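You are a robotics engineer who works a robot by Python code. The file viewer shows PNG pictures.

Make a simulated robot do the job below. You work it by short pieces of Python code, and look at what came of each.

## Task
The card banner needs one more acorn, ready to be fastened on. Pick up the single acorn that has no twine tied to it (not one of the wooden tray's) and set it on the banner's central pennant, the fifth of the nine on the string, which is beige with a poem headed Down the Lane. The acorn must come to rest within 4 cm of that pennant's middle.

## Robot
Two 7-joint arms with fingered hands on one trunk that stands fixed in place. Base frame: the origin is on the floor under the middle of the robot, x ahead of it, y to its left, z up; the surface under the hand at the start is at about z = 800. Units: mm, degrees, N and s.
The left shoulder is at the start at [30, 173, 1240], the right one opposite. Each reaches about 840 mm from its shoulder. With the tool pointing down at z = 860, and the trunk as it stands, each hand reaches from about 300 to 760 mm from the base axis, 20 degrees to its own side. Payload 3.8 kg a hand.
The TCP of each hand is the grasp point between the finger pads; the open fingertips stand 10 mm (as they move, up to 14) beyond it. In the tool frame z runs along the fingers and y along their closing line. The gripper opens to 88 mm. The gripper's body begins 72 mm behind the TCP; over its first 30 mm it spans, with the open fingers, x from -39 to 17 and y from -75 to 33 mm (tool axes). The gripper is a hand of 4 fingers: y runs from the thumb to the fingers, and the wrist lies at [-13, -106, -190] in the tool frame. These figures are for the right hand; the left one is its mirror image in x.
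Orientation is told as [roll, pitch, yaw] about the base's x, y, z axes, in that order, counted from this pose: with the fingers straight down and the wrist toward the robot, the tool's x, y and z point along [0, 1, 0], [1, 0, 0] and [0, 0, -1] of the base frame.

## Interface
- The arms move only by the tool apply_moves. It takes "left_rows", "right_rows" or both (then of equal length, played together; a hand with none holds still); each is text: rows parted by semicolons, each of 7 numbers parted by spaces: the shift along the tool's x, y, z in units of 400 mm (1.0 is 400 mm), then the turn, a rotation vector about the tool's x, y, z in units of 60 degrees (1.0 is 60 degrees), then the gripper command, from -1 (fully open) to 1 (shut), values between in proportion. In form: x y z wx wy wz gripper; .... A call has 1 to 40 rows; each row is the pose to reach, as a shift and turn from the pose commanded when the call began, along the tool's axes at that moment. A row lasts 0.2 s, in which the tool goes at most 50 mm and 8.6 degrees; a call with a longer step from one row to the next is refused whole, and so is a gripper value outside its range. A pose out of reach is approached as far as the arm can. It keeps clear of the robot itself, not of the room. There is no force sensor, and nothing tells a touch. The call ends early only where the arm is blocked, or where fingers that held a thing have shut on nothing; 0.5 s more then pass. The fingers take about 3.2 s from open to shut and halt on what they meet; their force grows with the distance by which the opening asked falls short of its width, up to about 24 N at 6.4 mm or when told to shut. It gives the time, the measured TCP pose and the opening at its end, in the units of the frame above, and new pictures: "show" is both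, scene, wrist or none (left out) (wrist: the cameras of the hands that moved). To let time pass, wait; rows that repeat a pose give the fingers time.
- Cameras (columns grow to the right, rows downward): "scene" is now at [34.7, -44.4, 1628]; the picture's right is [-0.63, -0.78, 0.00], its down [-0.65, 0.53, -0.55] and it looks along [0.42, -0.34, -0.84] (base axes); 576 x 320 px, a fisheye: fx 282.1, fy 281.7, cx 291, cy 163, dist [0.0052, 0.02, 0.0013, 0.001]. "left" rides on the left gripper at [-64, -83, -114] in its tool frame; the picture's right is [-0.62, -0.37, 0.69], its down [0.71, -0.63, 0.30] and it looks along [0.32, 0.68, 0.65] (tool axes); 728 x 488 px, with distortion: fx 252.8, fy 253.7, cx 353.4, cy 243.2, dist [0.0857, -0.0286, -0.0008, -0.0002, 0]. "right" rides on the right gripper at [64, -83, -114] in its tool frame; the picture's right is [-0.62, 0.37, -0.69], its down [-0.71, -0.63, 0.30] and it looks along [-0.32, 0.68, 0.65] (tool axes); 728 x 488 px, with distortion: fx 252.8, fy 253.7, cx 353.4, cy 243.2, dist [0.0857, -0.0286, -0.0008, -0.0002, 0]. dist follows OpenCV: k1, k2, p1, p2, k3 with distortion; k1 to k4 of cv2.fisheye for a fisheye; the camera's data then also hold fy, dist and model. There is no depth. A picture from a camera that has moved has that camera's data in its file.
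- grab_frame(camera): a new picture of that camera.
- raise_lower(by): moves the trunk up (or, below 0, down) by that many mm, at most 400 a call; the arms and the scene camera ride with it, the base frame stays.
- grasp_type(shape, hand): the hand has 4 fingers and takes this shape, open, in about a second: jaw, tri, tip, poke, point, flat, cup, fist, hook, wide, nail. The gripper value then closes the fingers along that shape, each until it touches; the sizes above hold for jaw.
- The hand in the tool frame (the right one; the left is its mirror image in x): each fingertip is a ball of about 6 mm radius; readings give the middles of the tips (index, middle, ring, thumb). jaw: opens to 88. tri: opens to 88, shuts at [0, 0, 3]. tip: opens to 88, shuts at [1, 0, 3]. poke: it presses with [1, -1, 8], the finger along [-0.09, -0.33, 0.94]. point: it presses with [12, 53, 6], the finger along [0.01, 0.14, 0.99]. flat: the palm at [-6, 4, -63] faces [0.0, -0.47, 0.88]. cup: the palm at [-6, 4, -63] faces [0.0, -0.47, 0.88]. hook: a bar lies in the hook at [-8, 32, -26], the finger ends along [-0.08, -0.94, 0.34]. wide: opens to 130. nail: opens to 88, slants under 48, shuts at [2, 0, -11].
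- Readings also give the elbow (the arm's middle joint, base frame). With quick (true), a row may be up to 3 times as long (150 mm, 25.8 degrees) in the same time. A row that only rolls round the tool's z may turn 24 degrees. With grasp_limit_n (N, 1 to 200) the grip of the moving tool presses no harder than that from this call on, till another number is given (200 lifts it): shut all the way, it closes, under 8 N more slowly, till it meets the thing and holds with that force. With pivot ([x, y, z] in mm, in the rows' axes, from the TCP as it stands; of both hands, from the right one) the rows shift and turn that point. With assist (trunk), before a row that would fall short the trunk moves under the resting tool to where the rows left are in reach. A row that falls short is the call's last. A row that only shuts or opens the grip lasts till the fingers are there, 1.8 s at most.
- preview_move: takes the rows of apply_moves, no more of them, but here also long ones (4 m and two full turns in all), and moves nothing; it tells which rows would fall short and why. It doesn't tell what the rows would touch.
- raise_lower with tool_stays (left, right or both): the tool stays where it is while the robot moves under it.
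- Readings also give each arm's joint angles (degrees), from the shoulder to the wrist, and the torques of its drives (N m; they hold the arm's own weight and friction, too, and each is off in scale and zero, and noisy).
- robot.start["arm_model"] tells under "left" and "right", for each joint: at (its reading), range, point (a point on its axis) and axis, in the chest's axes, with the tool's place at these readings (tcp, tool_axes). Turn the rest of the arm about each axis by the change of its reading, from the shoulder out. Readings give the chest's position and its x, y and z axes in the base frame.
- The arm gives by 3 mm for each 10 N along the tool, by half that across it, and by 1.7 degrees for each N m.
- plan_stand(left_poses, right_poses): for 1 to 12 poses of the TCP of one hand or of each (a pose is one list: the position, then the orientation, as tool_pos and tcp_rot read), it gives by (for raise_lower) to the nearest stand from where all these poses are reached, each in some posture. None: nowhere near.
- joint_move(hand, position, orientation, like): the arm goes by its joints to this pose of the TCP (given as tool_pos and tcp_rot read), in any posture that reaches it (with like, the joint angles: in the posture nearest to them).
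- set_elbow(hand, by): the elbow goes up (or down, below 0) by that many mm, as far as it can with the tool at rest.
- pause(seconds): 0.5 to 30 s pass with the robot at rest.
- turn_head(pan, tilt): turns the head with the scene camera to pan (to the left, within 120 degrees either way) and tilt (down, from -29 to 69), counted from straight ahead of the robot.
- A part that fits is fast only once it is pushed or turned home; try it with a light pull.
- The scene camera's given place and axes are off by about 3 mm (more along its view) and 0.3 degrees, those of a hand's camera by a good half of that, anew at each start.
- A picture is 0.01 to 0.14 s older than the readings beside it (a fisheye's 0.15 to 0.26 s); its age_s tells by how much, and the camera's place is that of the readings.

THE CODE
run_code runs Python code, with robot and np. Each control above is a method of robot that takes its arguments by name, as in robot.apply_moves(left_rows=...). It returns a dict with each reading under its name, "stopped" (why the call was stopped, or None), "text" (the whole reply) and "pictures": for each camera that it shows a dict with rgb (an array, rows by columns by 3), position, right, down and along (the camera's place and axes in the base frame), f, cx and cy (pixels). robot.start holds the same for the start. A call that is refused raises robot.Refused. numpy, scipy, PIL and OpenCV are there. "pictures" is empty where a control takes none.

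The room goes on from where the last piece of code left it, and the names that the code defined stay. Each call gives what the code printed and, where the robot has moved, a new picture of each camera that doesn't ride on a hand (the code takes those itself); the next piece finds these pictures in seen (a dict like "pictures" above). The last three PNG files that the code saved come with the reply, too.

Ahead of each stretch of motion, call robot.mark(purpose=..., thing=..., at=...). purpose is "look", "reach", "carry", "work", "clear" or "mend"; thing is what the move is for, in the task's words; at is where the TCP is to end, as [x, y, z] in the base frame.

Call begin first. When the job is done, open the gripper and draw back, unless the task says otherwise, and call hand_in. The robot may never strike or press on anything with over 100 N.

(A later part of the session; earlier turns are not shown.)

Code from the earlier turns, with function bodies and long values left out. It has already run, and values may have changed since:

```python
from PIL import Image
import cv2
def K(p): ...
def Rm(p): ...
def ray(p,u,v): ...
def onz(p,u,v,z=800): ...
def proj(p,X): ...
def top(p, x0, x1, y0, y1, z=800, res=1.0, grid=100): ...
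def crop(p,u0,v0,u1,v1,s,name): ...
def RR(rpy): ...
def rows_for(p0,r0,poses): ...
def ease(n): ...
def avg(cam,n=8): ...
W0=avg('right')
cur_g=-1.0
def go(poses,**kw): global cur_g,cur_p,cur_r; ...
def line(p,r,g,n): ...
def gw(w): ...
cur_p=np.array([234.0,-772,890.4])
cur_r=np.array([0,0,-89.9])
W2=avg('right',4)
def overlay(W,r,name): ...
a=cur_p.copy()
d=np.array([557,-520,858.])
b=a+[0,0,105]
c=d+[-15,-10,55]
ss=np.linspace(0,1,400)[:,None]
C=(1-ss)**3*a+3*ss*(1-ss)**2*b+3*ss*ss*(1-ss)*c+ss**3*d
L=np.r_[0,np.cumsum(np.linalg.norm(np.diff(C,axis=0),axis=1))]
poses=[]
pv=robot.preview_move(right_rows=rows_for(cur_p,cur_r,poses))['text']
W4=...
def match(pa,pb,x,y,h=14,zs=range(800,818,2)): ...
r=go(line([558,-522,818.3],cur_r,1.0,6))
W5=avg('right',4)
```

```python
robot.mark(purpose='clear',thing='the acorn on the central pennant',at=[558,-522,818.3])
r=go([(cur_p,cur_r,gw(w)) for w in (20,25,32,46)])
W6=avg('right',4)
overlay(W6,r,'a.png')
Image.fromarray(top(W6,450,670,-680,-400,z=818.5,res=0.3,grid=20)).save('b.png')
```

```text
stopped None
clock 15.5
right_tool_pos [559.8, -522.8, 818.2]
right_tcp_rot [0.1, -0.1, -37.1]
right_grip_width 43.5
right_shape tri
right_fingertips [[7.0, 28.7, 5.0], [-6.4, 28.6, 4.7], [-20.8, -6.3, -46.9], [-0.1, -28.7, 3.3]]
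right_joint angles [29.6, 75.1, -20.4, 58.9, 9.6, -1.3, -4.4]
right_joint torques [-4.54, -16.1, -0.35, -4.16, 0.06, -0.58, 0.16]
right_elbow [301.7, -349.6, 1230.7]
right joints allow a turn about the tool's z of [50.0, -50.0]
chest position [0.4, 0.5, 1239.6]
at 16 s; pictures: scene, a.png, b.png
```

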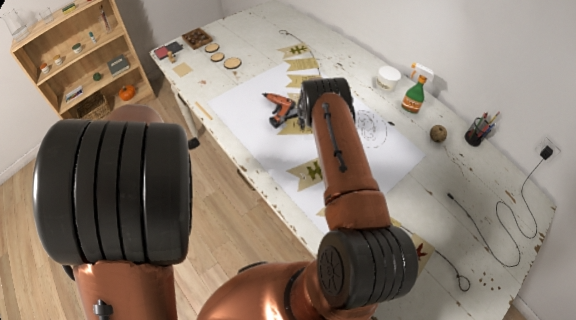

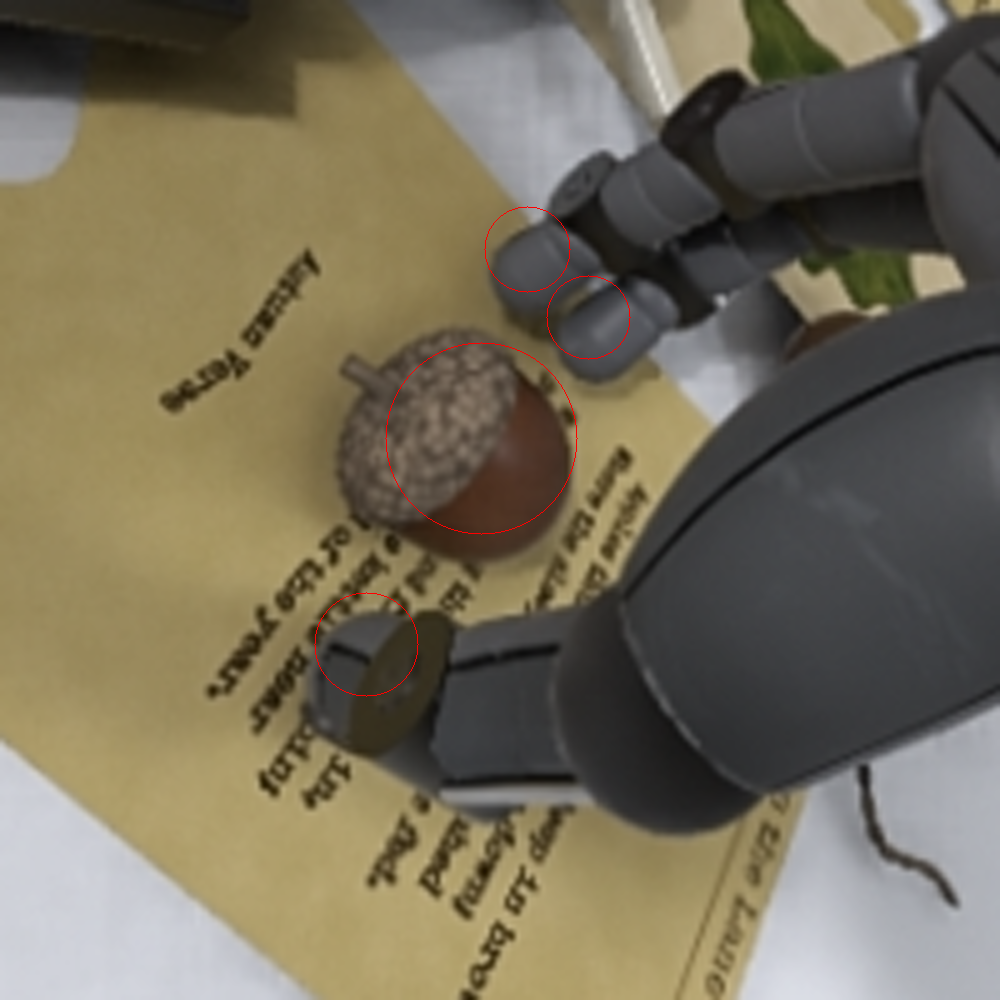

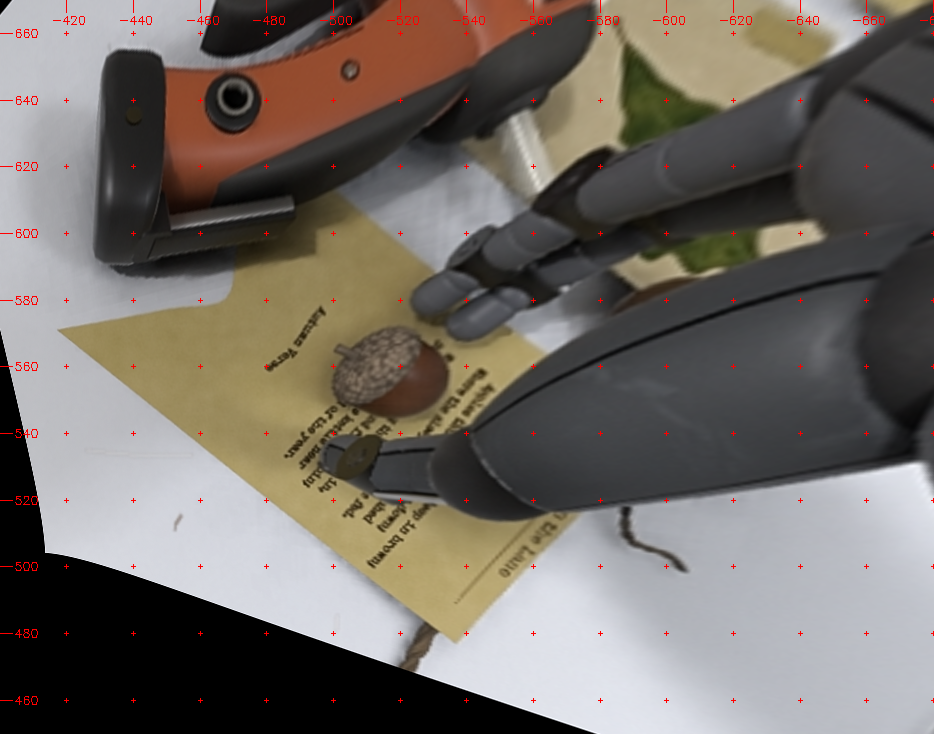

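```python
d=np.array([450,-510,975.])
robot.mark(purpose='clear',thing='the acorn on the central pennant',at=d.tolist())
a=cur_p.copy(); b=a+[0,0,70]; c=a+[-5,0,135]; poses=[]
for s in ease(11):
    p=(1-s)**3*a+3*s*(1-s)**2*b+3*s*s*(1-s)*c+s**3*d
    poses.append((p,cur_r,cur_g+(-1-cur_g)*np.clip((s-0.08)/0.6,0,1)))
r=go(poses)
W7=avg('right',4); S7=avg('scene',4)
Image.fromarray(W7['rgb']).resize((1456,976),Image.LANCZOS).save('a.png')
Image.fromarray(S7['rgb']).resize((1728,960),Image.LANCZOS).save('b.png')
Image.fromarray(np.hstack([top(W7,450,670,-680,-400,z=z,res=0.35,grid=20) for z in (806.5,818.5)])).save('c.png')
```

```text
stopped None
clock 18.2
right_tool_pos [448.9, -510.1, 976.6]
right_tcp_rot [0.1, -0.1, -37.1]
right_grip_width 81.8
right_shape tri
right_fingertips [[7.0, 48.0, 3.9], [-6.4, 48.9, 3.5], [-20.8, -6.3, -46.9], [0.2, -49.8, 1.2]]
right_joint angles [28.1, 38.3, -18.0, 103.9, 2.4, -11.2, -8.3]
right_joint torques [-2.97, -13.57, 0.6, -3.41, -0.04, -0.55, 0.16]
right_elbow [224.6, -361.1, 1417.3]
right joints allow a turn about the tool's z of [60.0, -120.0]
chest position [0.4, 0.5, 1239.6]
at 18 s; pictures: scene, a.png, b.png, c.png
```

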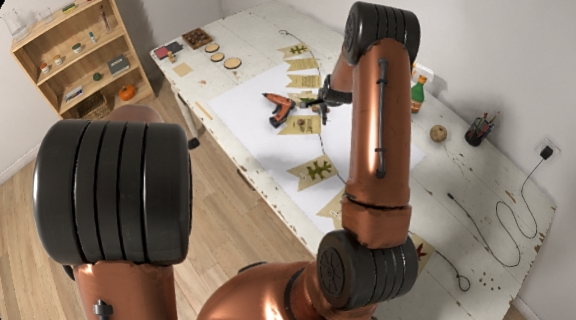

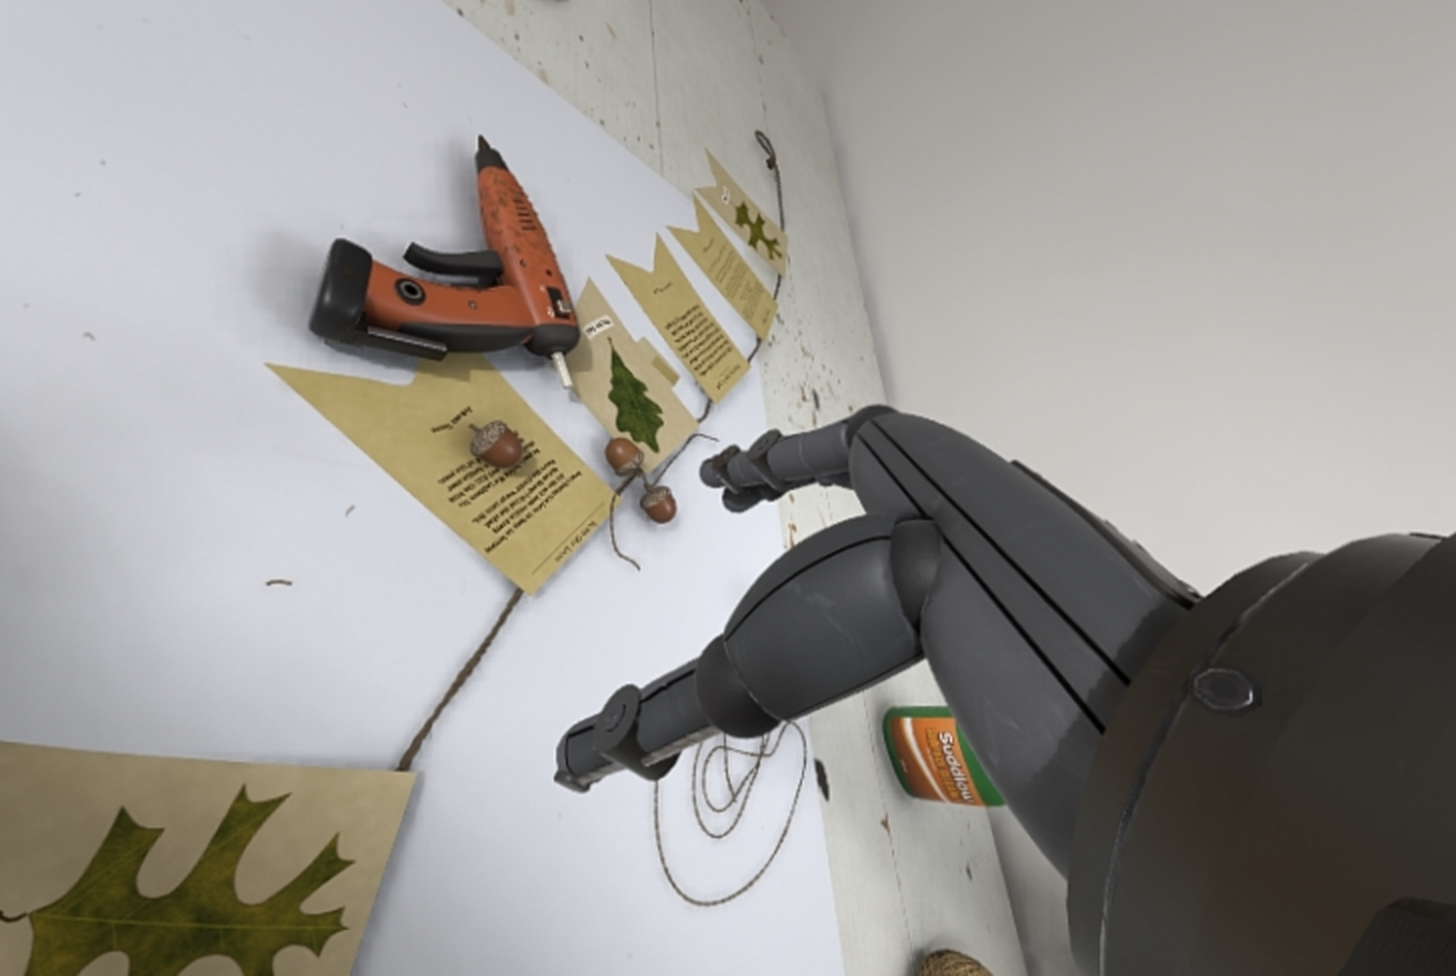

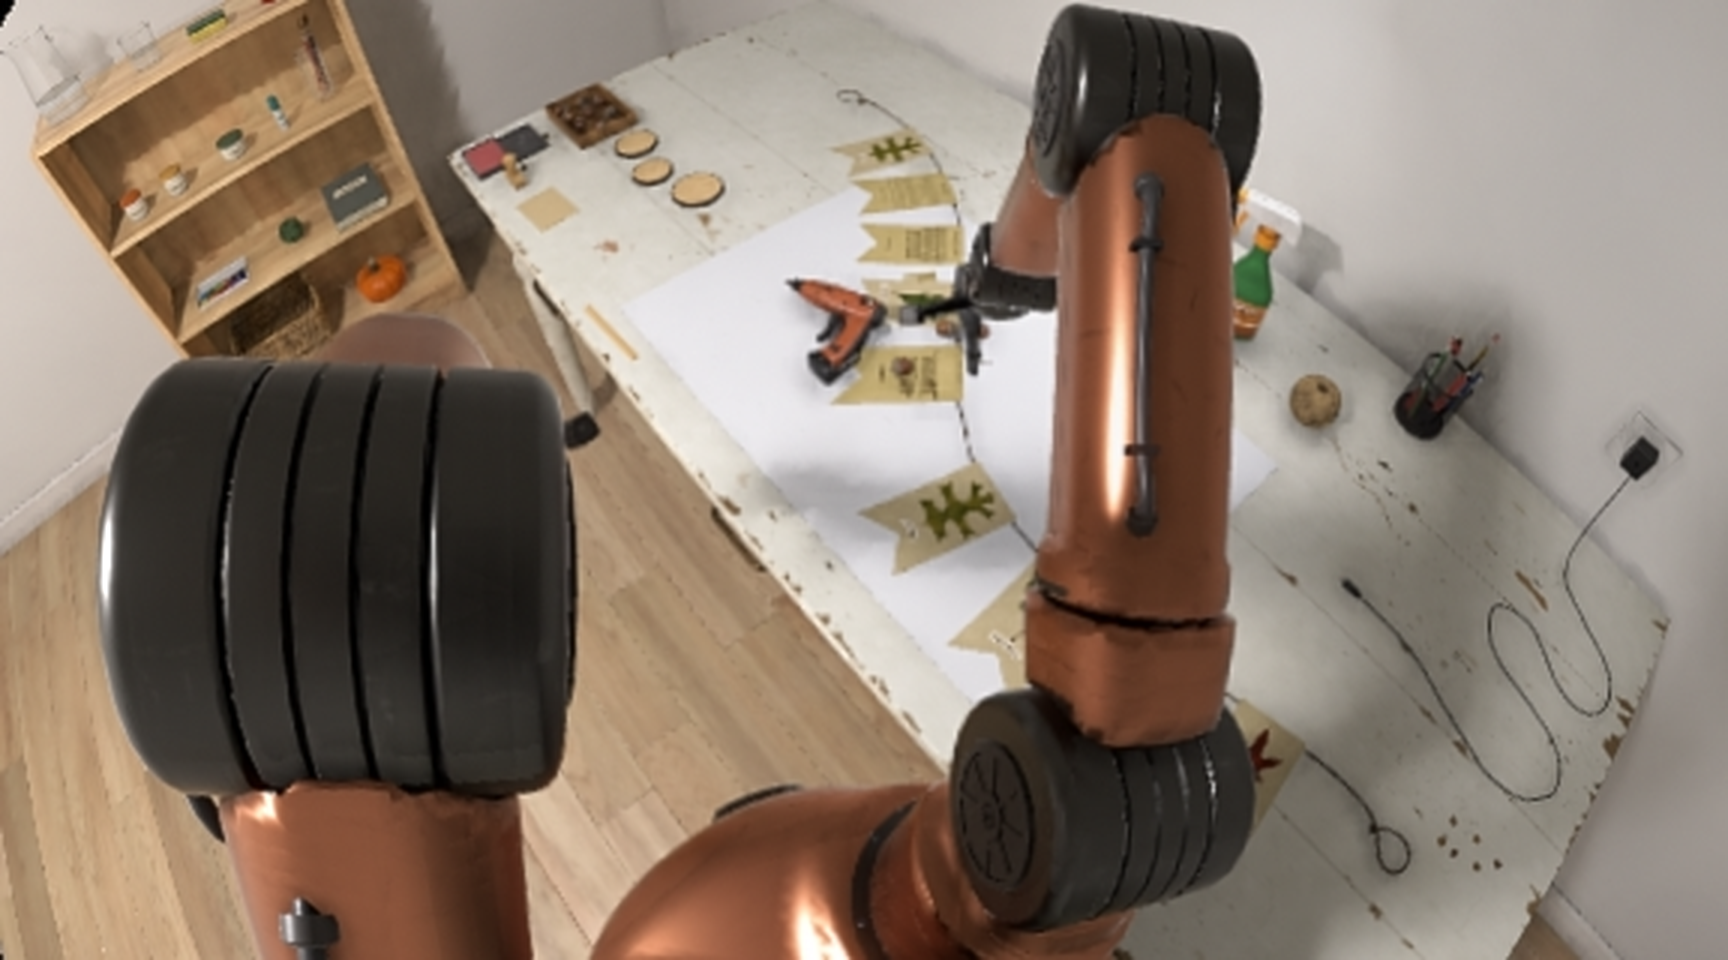

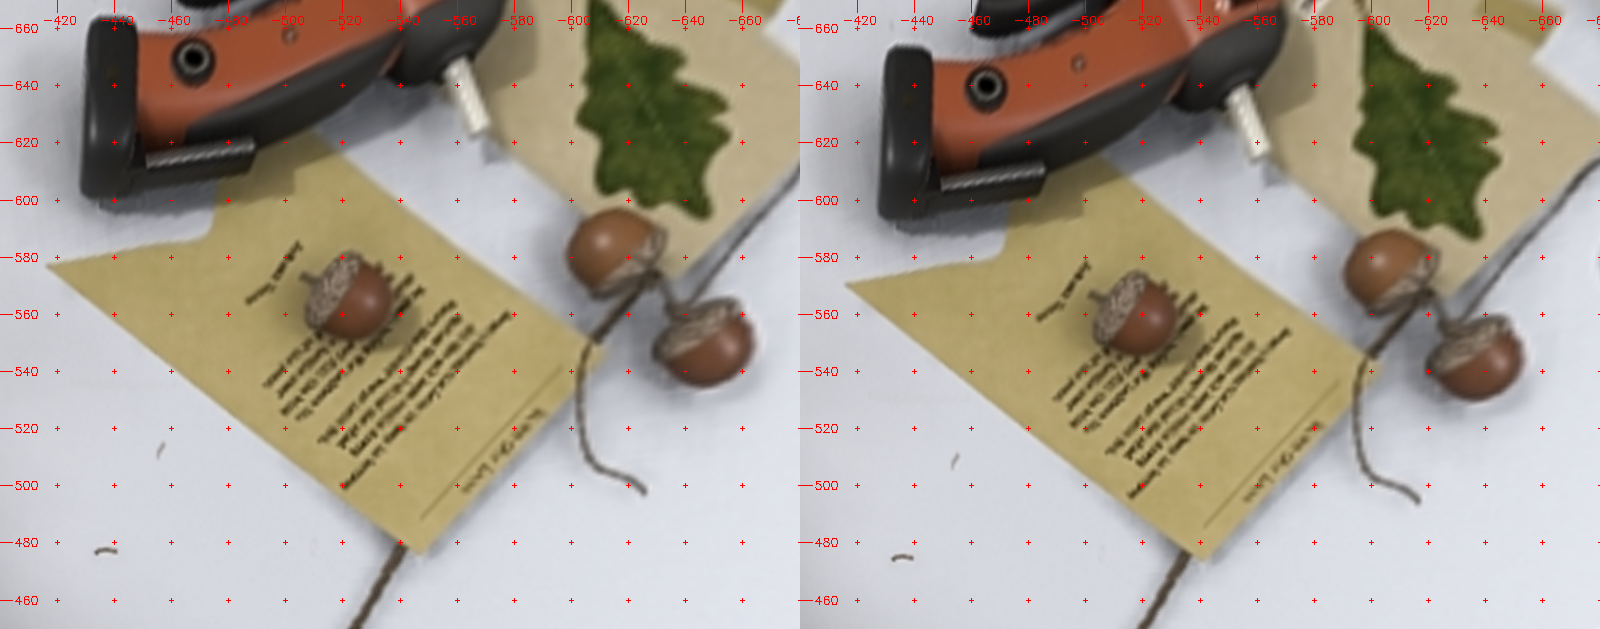

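Request:
hand_in()

```text
Handed in.
```

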